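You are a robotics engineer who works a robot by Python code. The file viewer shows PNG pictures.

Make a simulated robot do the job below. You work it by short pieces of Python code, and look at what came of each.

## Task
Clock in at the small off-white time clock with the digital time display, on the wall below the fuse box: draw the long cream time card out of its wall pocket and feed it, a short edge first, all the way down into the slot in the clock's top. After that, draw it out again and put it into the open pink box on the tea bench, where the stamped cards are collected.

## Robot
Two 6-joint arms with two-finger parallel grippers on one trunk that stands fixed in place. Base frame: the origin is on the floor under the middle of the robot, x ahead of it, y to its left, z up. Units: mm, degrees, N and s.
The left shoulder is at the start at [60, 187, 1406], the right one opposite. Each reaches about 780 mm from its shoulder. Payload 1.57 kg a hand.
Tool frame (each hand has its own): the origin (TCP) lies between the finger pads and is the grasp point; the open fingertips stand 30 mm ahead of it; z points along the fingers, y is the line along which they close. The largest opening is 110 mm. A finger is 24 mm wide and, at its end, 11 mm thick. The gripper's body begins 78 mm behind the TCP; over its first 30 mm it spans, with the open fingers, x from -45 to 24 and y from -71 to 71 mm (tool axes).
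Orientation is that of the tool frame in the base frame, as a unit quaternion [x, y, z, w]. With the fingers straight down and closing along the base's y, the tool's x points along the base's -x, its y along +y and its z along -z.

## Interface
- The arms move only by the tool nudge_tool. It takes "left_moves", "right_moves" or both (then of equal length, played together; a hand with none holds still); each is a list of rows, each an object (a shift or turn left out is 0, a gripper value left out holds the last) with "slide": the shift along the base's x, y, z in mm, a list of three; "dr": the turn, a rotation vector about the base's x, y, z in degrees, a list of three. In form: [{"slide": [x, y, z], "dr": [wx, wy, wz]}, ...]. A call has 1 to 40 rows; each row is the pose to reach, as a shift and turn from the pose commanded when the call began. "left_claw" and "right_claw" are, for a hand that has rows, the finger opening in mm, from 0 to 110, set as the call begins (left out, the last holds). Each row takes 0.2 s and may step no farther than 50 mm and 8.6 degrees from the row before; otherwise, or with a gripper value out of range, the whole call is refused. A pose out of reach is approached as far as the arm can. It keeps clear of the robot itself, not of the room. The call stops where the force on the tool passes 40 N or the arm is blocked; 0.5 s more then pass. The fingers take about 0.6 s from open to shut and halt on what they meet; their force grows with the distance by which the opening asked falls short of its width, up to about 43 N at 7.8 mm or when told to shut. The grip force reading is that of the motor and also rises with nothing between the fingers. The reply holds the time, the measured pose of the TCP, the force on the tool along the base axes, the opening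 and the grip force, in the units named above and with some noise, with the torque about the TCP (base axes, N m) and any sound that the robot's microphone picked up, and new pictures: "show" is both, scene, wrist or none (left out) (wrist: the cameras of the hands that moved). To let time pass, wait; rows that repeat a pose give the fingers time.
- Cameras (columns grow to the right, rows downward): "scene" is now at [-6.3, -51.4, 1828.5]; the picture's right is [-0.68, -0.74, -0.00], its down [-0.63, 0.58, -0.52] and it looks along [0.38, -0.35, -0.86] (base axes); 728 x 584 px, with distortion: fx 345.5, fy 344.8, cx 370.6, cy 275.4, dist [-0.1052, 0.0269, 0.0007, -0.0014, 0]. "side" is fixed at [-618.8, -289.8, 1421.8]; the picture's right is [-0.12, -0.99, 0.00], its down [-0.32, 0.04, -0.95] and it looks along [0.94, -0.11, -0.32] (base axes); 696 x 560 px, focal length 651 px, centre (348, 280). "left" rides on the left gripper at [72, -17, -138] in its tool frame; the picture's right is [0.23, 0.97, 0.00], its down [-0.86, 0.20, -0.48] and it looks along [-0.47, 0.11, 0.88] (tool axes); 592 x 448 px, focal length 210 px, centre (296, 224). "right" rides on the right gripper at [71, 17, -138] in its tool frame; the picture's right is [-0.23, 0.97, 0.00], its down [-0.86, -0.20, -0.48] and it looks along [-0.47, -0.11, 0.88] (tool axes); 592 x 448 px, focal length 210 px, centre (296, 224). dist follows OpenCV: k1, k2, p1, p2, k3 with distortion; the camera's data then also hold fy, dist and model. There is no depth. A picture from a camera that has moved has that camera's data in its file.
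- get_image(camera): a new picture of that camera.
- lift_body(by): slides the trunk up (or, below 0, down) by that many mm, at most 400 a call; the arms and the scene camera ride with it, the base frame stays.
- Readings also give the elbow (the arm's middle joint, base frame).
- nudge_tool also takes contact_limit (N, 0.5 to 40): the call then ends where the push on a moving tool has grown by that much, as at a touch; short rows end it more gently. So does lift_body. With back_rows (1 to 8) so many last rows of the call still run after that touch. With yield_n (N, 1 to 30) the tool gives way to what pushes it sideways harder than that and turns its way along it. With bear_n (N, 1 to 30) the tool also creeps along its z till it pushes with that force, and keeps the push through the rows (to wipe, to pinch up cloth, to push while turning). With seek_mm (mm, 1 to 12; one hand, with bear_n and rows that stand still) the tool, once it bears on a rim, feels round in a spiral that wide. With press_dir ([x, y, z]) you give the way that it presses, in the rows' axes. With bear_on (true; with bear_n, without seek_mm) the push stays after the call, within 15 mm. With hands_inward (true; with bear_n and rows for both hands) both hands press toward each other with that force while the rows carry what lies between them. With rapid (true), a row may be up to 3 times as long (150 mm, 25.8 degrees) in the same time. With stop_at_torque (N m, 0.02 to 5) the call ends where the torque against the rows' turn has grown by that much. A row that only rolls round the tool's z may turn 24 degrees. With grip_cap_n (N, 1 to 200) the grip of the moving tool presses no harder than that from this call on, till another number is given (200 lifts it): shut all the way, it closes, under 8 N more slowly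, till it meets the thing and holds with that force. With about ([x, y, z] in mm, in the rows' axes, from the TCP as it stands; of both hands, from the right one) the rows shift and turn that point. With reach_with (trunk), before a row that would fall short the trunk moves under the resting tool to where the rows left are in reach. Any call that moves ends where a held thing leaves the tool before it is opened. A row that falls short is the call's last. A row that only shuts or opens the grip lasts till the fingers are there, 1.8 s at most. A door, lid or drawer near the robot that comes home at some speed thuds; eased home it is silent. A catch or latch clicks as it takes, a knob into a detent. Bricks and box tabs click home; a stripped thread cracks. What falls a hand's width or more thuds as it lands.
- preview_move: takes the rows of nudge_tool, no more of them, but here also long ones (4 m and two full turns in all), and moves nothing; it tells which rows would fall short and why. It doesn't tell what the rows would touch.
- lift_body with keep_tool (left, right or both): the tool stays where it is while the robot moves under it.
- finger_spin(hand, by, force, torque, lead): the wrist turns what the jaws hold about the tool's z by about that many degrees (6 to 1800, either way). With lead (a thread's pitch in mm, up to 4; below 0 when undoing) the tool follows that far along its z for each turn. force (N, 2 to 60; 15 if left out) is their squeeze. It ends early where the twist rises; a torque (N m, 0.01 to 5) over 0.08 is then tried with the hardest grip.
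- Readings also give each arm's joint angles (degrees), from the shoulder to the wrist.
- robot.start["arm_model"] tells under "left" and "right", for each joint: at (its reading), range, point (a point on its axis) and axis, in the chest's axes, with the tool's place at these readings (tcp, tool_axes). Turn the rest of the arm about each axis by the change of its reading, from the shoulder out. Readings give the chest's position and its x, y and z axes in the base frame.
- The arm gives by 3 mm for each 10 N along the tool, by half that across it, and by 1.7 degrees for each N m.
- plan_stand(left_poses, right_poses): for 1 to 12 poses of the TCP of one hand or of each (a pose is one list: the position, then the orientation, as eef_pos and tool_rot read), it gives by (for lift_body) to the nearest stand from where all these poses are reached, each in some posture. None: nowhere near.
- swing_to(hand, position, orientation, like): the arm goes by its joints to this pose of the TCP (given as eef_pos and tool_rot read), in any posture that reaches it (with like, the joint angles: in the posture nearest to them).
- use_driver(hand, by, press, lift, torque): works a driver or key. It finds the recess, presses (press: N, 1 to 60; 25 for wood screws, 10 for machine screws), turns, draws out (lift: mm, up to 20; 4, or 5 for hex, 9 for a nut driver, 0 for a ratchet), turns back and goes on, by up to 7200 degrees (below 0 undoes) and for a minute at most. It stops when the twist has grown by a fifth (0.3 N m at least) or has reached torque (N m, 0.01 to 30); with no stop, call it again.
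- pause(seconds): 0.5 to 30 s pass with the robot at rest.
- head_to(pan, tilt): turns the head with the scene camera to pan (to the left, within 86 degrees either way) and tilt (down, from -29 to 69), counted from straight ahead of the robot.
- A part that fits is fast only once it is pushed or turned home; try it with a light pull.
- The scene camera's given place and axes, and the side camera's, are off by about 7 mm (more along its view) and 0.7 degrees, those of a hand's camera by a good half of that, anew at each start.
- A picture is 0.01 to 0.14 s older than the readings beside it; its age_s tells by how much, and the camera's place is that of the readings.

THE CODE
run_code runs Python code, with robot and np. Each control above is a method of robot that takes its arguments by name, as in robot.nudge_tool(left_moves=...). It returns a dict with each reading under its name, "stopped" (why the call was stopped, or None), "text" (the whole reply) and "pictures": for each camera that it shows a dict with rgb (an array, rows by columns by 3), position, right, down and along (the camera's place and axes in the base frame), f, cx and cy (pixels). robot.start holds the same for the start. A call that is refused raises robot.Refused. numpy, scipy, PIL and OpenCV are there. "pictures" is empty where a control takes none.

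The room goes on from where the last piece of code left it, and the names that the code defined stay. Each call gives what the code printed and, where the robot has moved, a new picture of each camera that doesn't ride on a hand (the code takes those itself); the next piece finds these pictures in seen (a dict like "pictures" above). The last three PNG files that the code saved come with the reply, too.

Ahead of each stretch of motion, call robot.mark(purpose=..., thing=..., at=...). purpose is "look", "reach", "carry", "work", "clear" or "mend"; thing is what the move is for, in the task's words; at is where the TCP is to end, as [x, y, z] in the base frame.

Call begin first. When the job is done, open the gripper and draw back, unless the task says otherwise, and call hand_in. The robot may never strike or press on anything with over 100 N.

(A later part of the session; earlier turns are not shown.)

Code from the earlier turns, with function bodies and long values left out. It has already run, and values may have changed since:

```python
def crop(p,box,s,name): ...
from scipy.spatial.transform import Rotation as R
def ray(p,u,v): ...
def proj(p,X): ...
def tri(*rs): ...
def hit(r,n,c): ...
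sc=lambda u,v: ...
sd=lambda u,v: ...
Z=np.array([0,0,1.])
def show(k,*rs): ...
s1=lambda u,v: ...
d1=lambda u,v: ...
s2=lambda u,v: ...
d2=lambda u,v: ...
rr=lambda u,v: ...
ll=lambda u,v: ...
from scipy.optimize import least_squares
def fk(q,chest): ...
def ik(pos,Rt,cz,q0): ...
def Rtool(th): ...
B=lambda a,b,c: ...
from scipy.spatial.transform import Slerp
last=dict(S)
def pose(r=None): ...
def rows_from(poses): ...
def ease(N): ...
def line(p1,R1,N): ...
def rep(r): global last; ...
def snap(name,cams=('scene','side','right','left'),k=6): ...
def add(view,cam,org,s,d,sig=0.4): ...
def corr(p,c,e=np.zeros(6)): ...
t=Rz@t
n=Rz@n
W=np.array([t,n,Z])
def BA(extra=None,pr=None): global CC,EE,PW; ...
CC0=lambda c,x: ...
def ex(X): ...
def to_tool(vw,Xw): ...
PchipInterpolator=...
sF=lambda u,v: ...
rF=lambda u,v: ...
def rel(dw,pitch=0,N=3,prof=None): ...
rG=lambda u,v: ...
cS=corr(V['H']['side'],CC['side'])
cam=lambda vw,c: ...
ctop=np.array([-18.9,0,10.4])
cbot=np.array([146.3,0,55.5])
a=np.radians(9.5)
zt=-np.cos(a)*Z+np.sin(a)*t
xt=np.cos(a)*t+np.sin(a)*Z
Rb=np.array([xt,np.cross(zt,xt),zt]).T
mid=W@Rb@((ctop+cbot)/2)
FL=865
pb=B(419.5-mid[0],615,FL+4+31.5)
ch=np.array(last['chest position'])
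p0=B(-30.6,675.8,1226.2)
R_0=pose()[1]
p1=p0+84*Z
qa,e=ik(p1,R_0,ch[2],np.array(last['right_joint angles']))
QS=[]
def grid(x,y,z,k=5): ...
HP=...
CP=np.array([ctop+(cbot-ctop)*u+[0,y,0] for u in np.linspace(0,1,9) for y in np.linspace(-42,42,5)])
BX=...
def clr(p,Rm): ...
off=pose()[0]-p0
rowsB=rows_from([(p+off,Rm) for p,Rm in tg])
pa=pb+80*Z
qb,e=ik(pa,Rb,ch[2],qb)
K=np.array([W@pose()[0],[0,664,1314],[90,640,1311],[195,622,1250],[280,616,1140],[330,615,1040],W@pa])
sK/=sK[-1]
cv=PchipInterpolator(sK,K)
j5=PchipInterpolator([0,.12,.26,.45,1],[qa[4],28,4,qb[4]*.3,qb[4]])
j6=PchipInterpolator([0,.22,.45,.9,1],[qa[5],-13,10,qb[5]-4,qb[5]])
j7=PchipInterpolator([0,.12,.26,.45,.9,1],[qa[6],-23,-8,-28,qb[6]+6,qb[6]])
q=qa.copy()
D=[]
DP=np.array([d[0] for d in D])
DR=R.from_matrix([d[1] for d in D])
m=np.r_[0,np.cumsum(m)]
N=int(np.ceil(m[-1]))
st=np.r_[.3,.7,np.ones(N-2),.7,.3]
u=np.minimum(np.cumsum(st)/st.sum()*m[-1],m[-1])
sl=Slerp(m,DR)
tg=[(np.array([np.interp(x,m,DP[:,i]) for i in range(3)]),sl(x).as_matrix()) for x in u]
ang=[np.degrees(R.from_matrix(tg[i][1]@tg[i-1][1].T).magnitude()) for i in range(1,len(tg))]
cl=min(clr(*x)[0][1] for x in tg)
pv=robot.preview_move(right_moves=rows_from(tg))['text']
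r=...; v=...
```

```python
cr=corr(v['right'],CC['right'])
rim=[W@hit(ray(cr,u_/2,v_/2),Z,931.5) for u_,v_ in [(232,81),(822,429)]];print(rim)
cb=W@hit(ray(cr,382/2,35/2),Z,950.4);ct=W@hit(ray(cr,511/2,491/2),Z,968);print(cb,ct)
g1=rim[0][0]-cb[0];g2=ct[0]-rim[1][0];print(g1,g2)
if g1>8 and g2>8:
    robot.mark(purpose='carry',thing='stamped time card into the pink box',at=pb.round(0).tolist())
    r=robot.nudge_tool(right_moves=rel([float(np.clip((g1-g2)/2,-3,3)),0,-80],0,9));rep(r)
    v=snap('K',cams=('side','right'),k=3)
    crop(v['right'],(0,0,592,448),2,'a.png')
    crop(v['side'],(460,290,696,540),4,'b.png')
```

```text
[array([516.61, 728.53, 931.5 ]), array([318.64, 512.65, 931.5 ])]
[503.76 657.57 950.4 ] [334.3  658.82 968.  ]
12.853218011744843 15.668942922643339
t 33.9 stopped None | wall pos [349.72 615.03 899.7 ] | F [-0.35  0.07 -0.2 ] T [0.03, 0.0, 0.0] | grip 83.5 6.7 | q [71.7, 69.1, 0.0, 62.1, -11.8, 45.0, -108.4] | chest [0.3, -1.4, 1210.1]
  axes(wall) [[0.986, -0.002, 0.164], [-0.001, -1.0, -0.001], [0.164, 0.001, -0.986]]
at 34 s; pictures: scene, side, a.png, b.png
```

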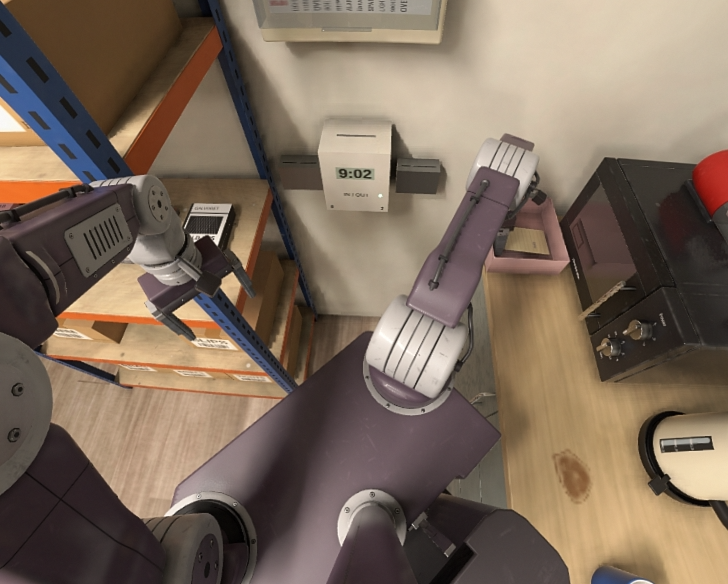

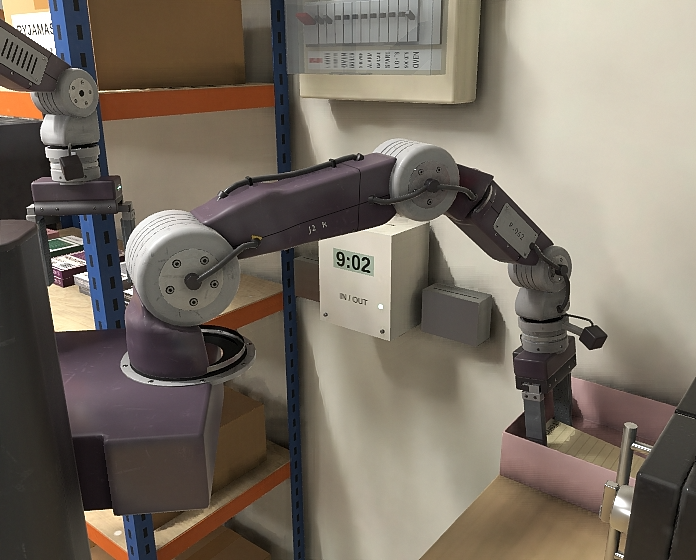

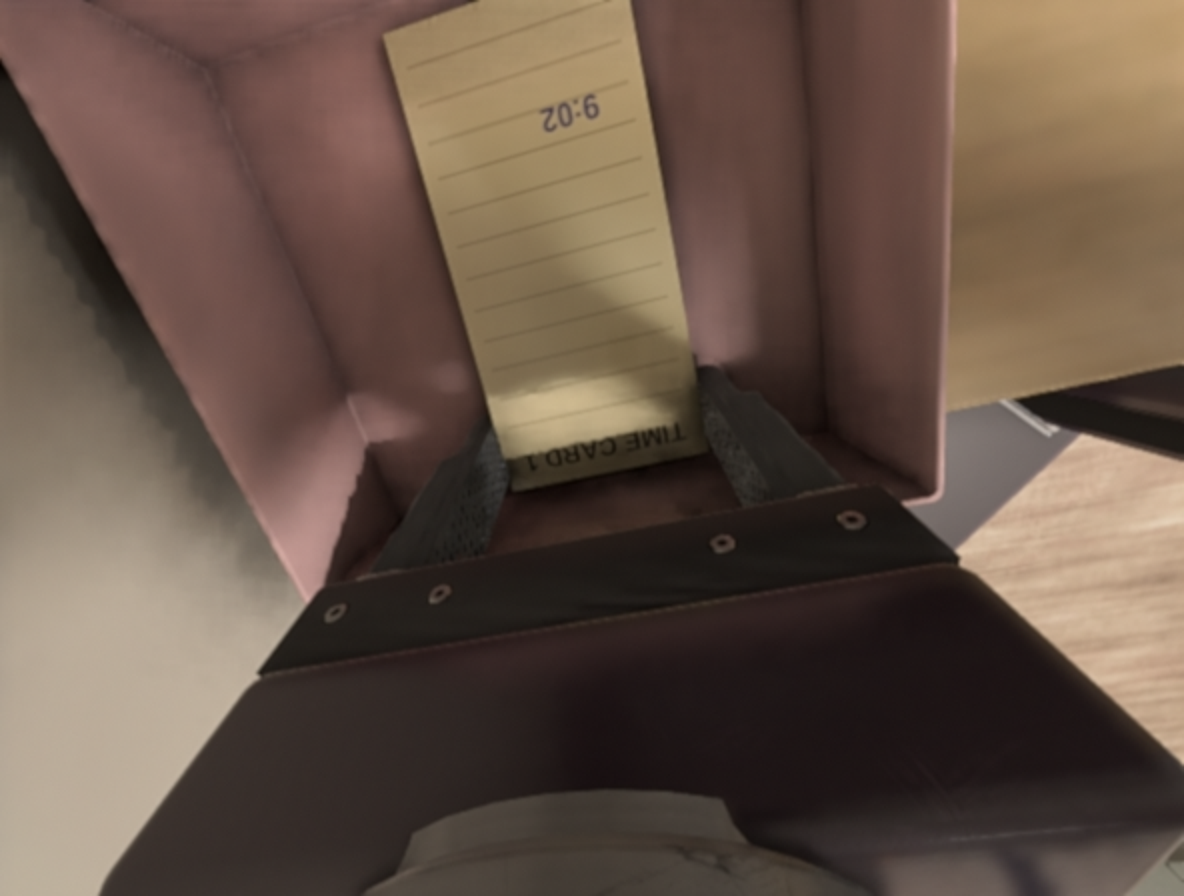

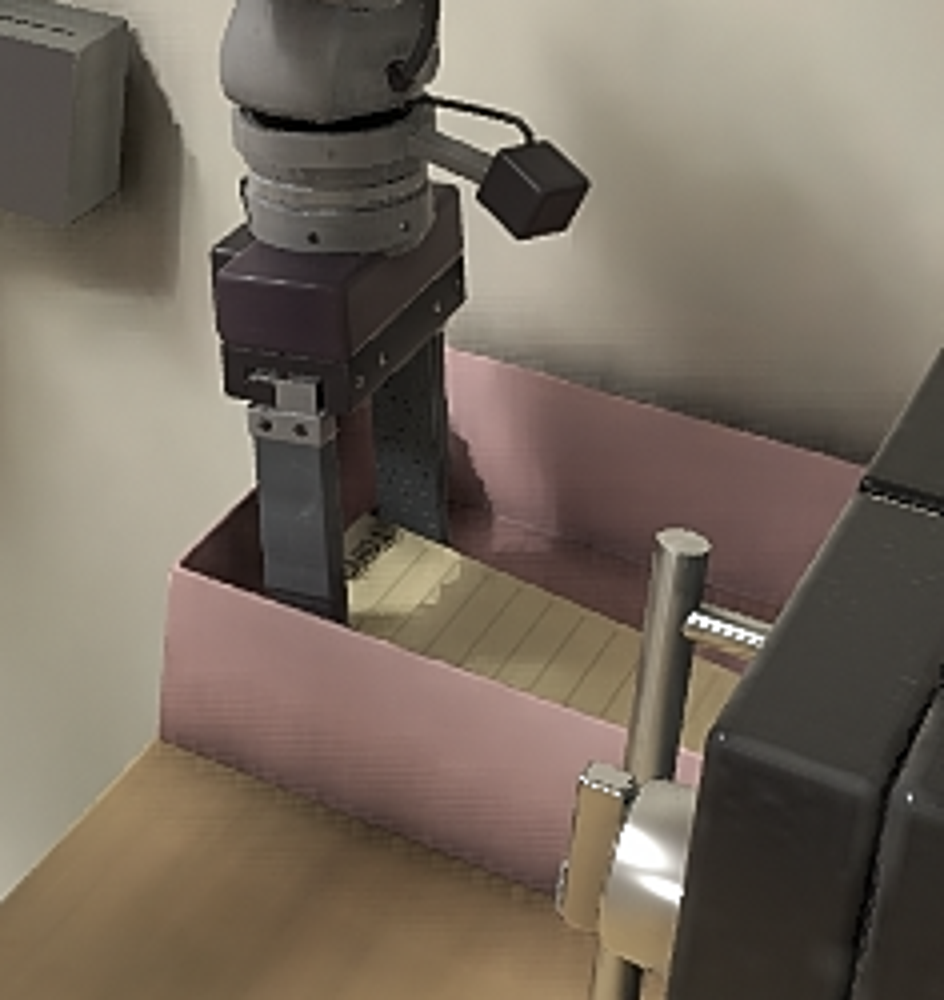

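```python
path=[(0,0,0),(0,0,0),(0,0,0),(0,0,10),(0,0,32),(0,0,62),(0,-4,92),(-4,-16,120),(-10,-34,142),(-16,-50,155),(-20,-60,160)]
robot.mark(purpose='clear',thing='time card in the pink box',at=(pose()[0]+B(*path[-1])).round(0).tolist())
r=robot.nudge_tool(right_moves=[{'slide':B(*x).round(2).tolist()} for x in path],right_claw=106);rep(r);print(r['text'][-200:])
v=snap('L',cams=('side','right','scene'),k=3)
crop(v['right'],(0,0,592,448),2,'a.png')
crop(v['side'],(460,290,696,540),4,'b.png')
```

```text
t 36.9 stopped None | wall pos [ 330.14  555.47 1060.2 ] | F [-0.07  0.21  0.1 ] T [0.04, -0.02, -0.02] | grip 106.6 0.1 | q [72.9, 37.9, 0.0, 86.6, -10.5, 51.4, -111.4] | chest [0.0, -0.9, 1210.1]
  axes(wall) [[0.986, -0.002, 0.165], [-0.001, -1.0, -0.003], [0.165, 0.003, -0.986]]
.0, -60.0]
trunk travel left (down, up): [-739.0, 251.0]
chest position: [0.0, -0.9, 1210.1]
chest axes: [[1.0, 0.0, -0.0003], [0.0, 1.0, 0.0017], [0.0003, -0.0017, 1.0]]
head pan, tilt: [-42.5, 58.8]
at 37 s; pictures: scene, side, a.png, b.png
```

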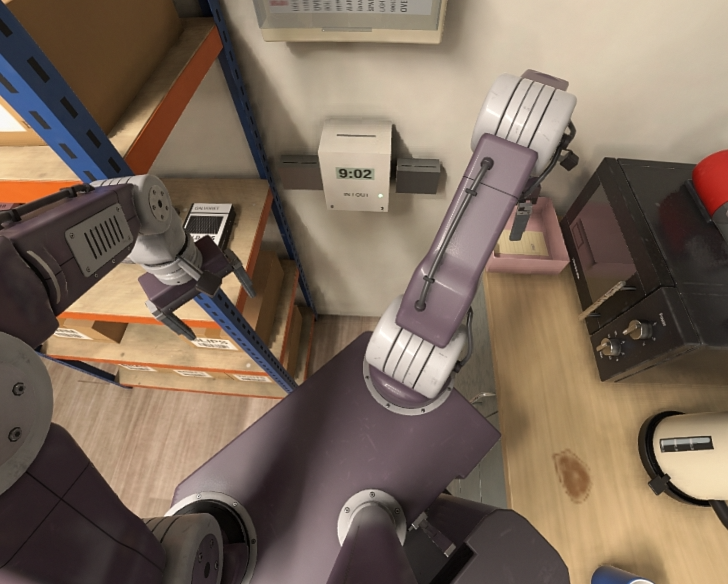

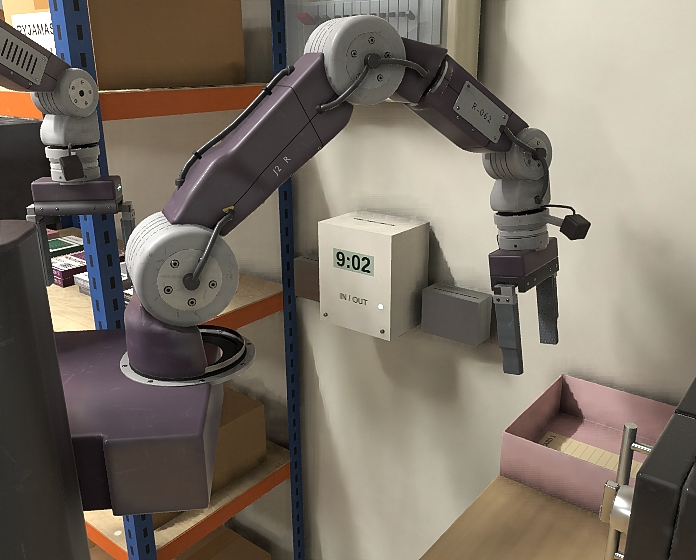

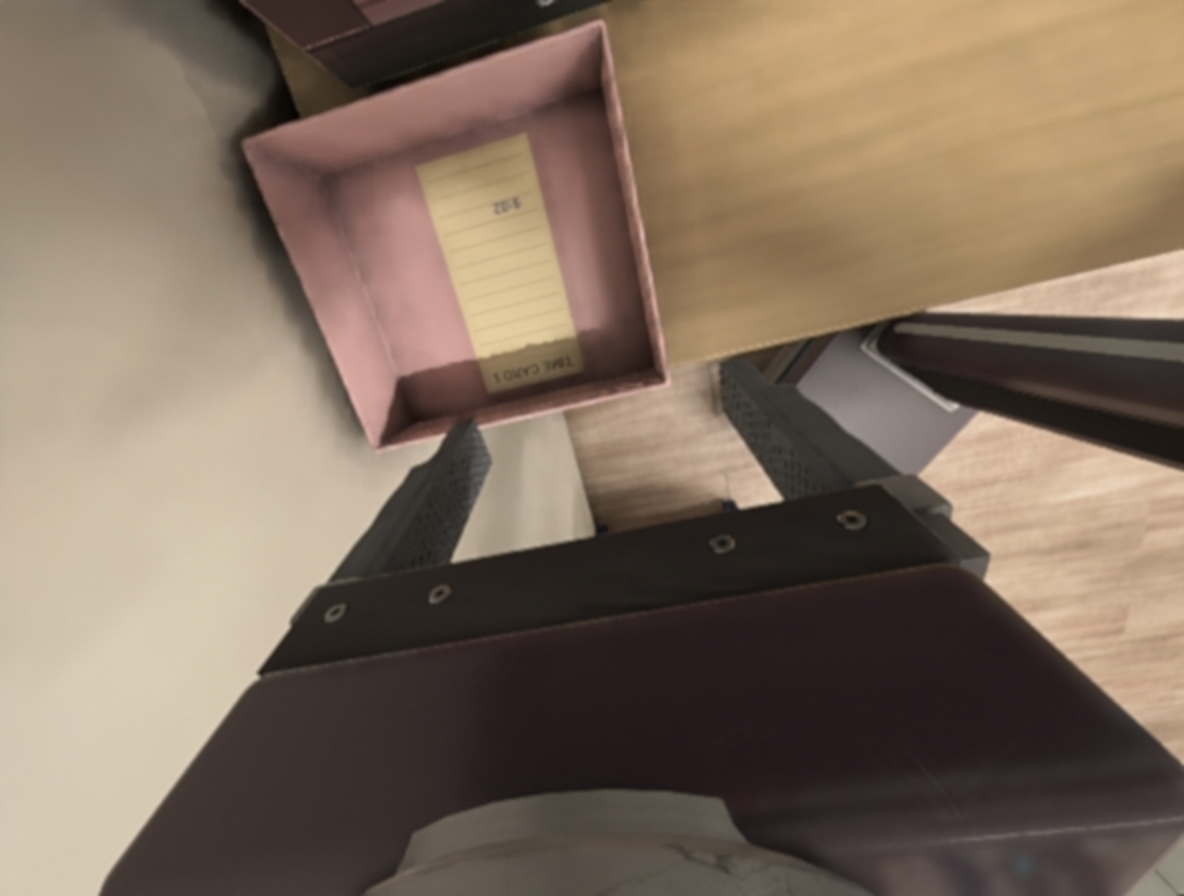

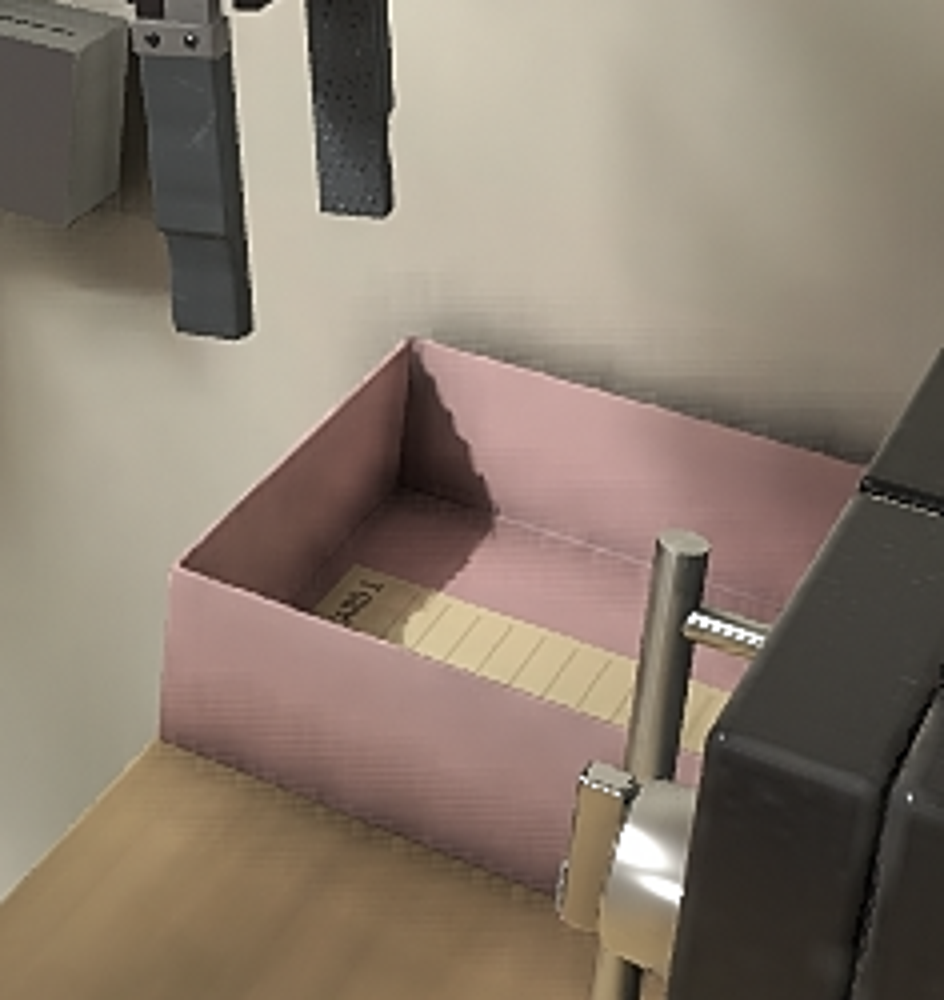

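Request:
hand_in()

```text
Handed in.
```

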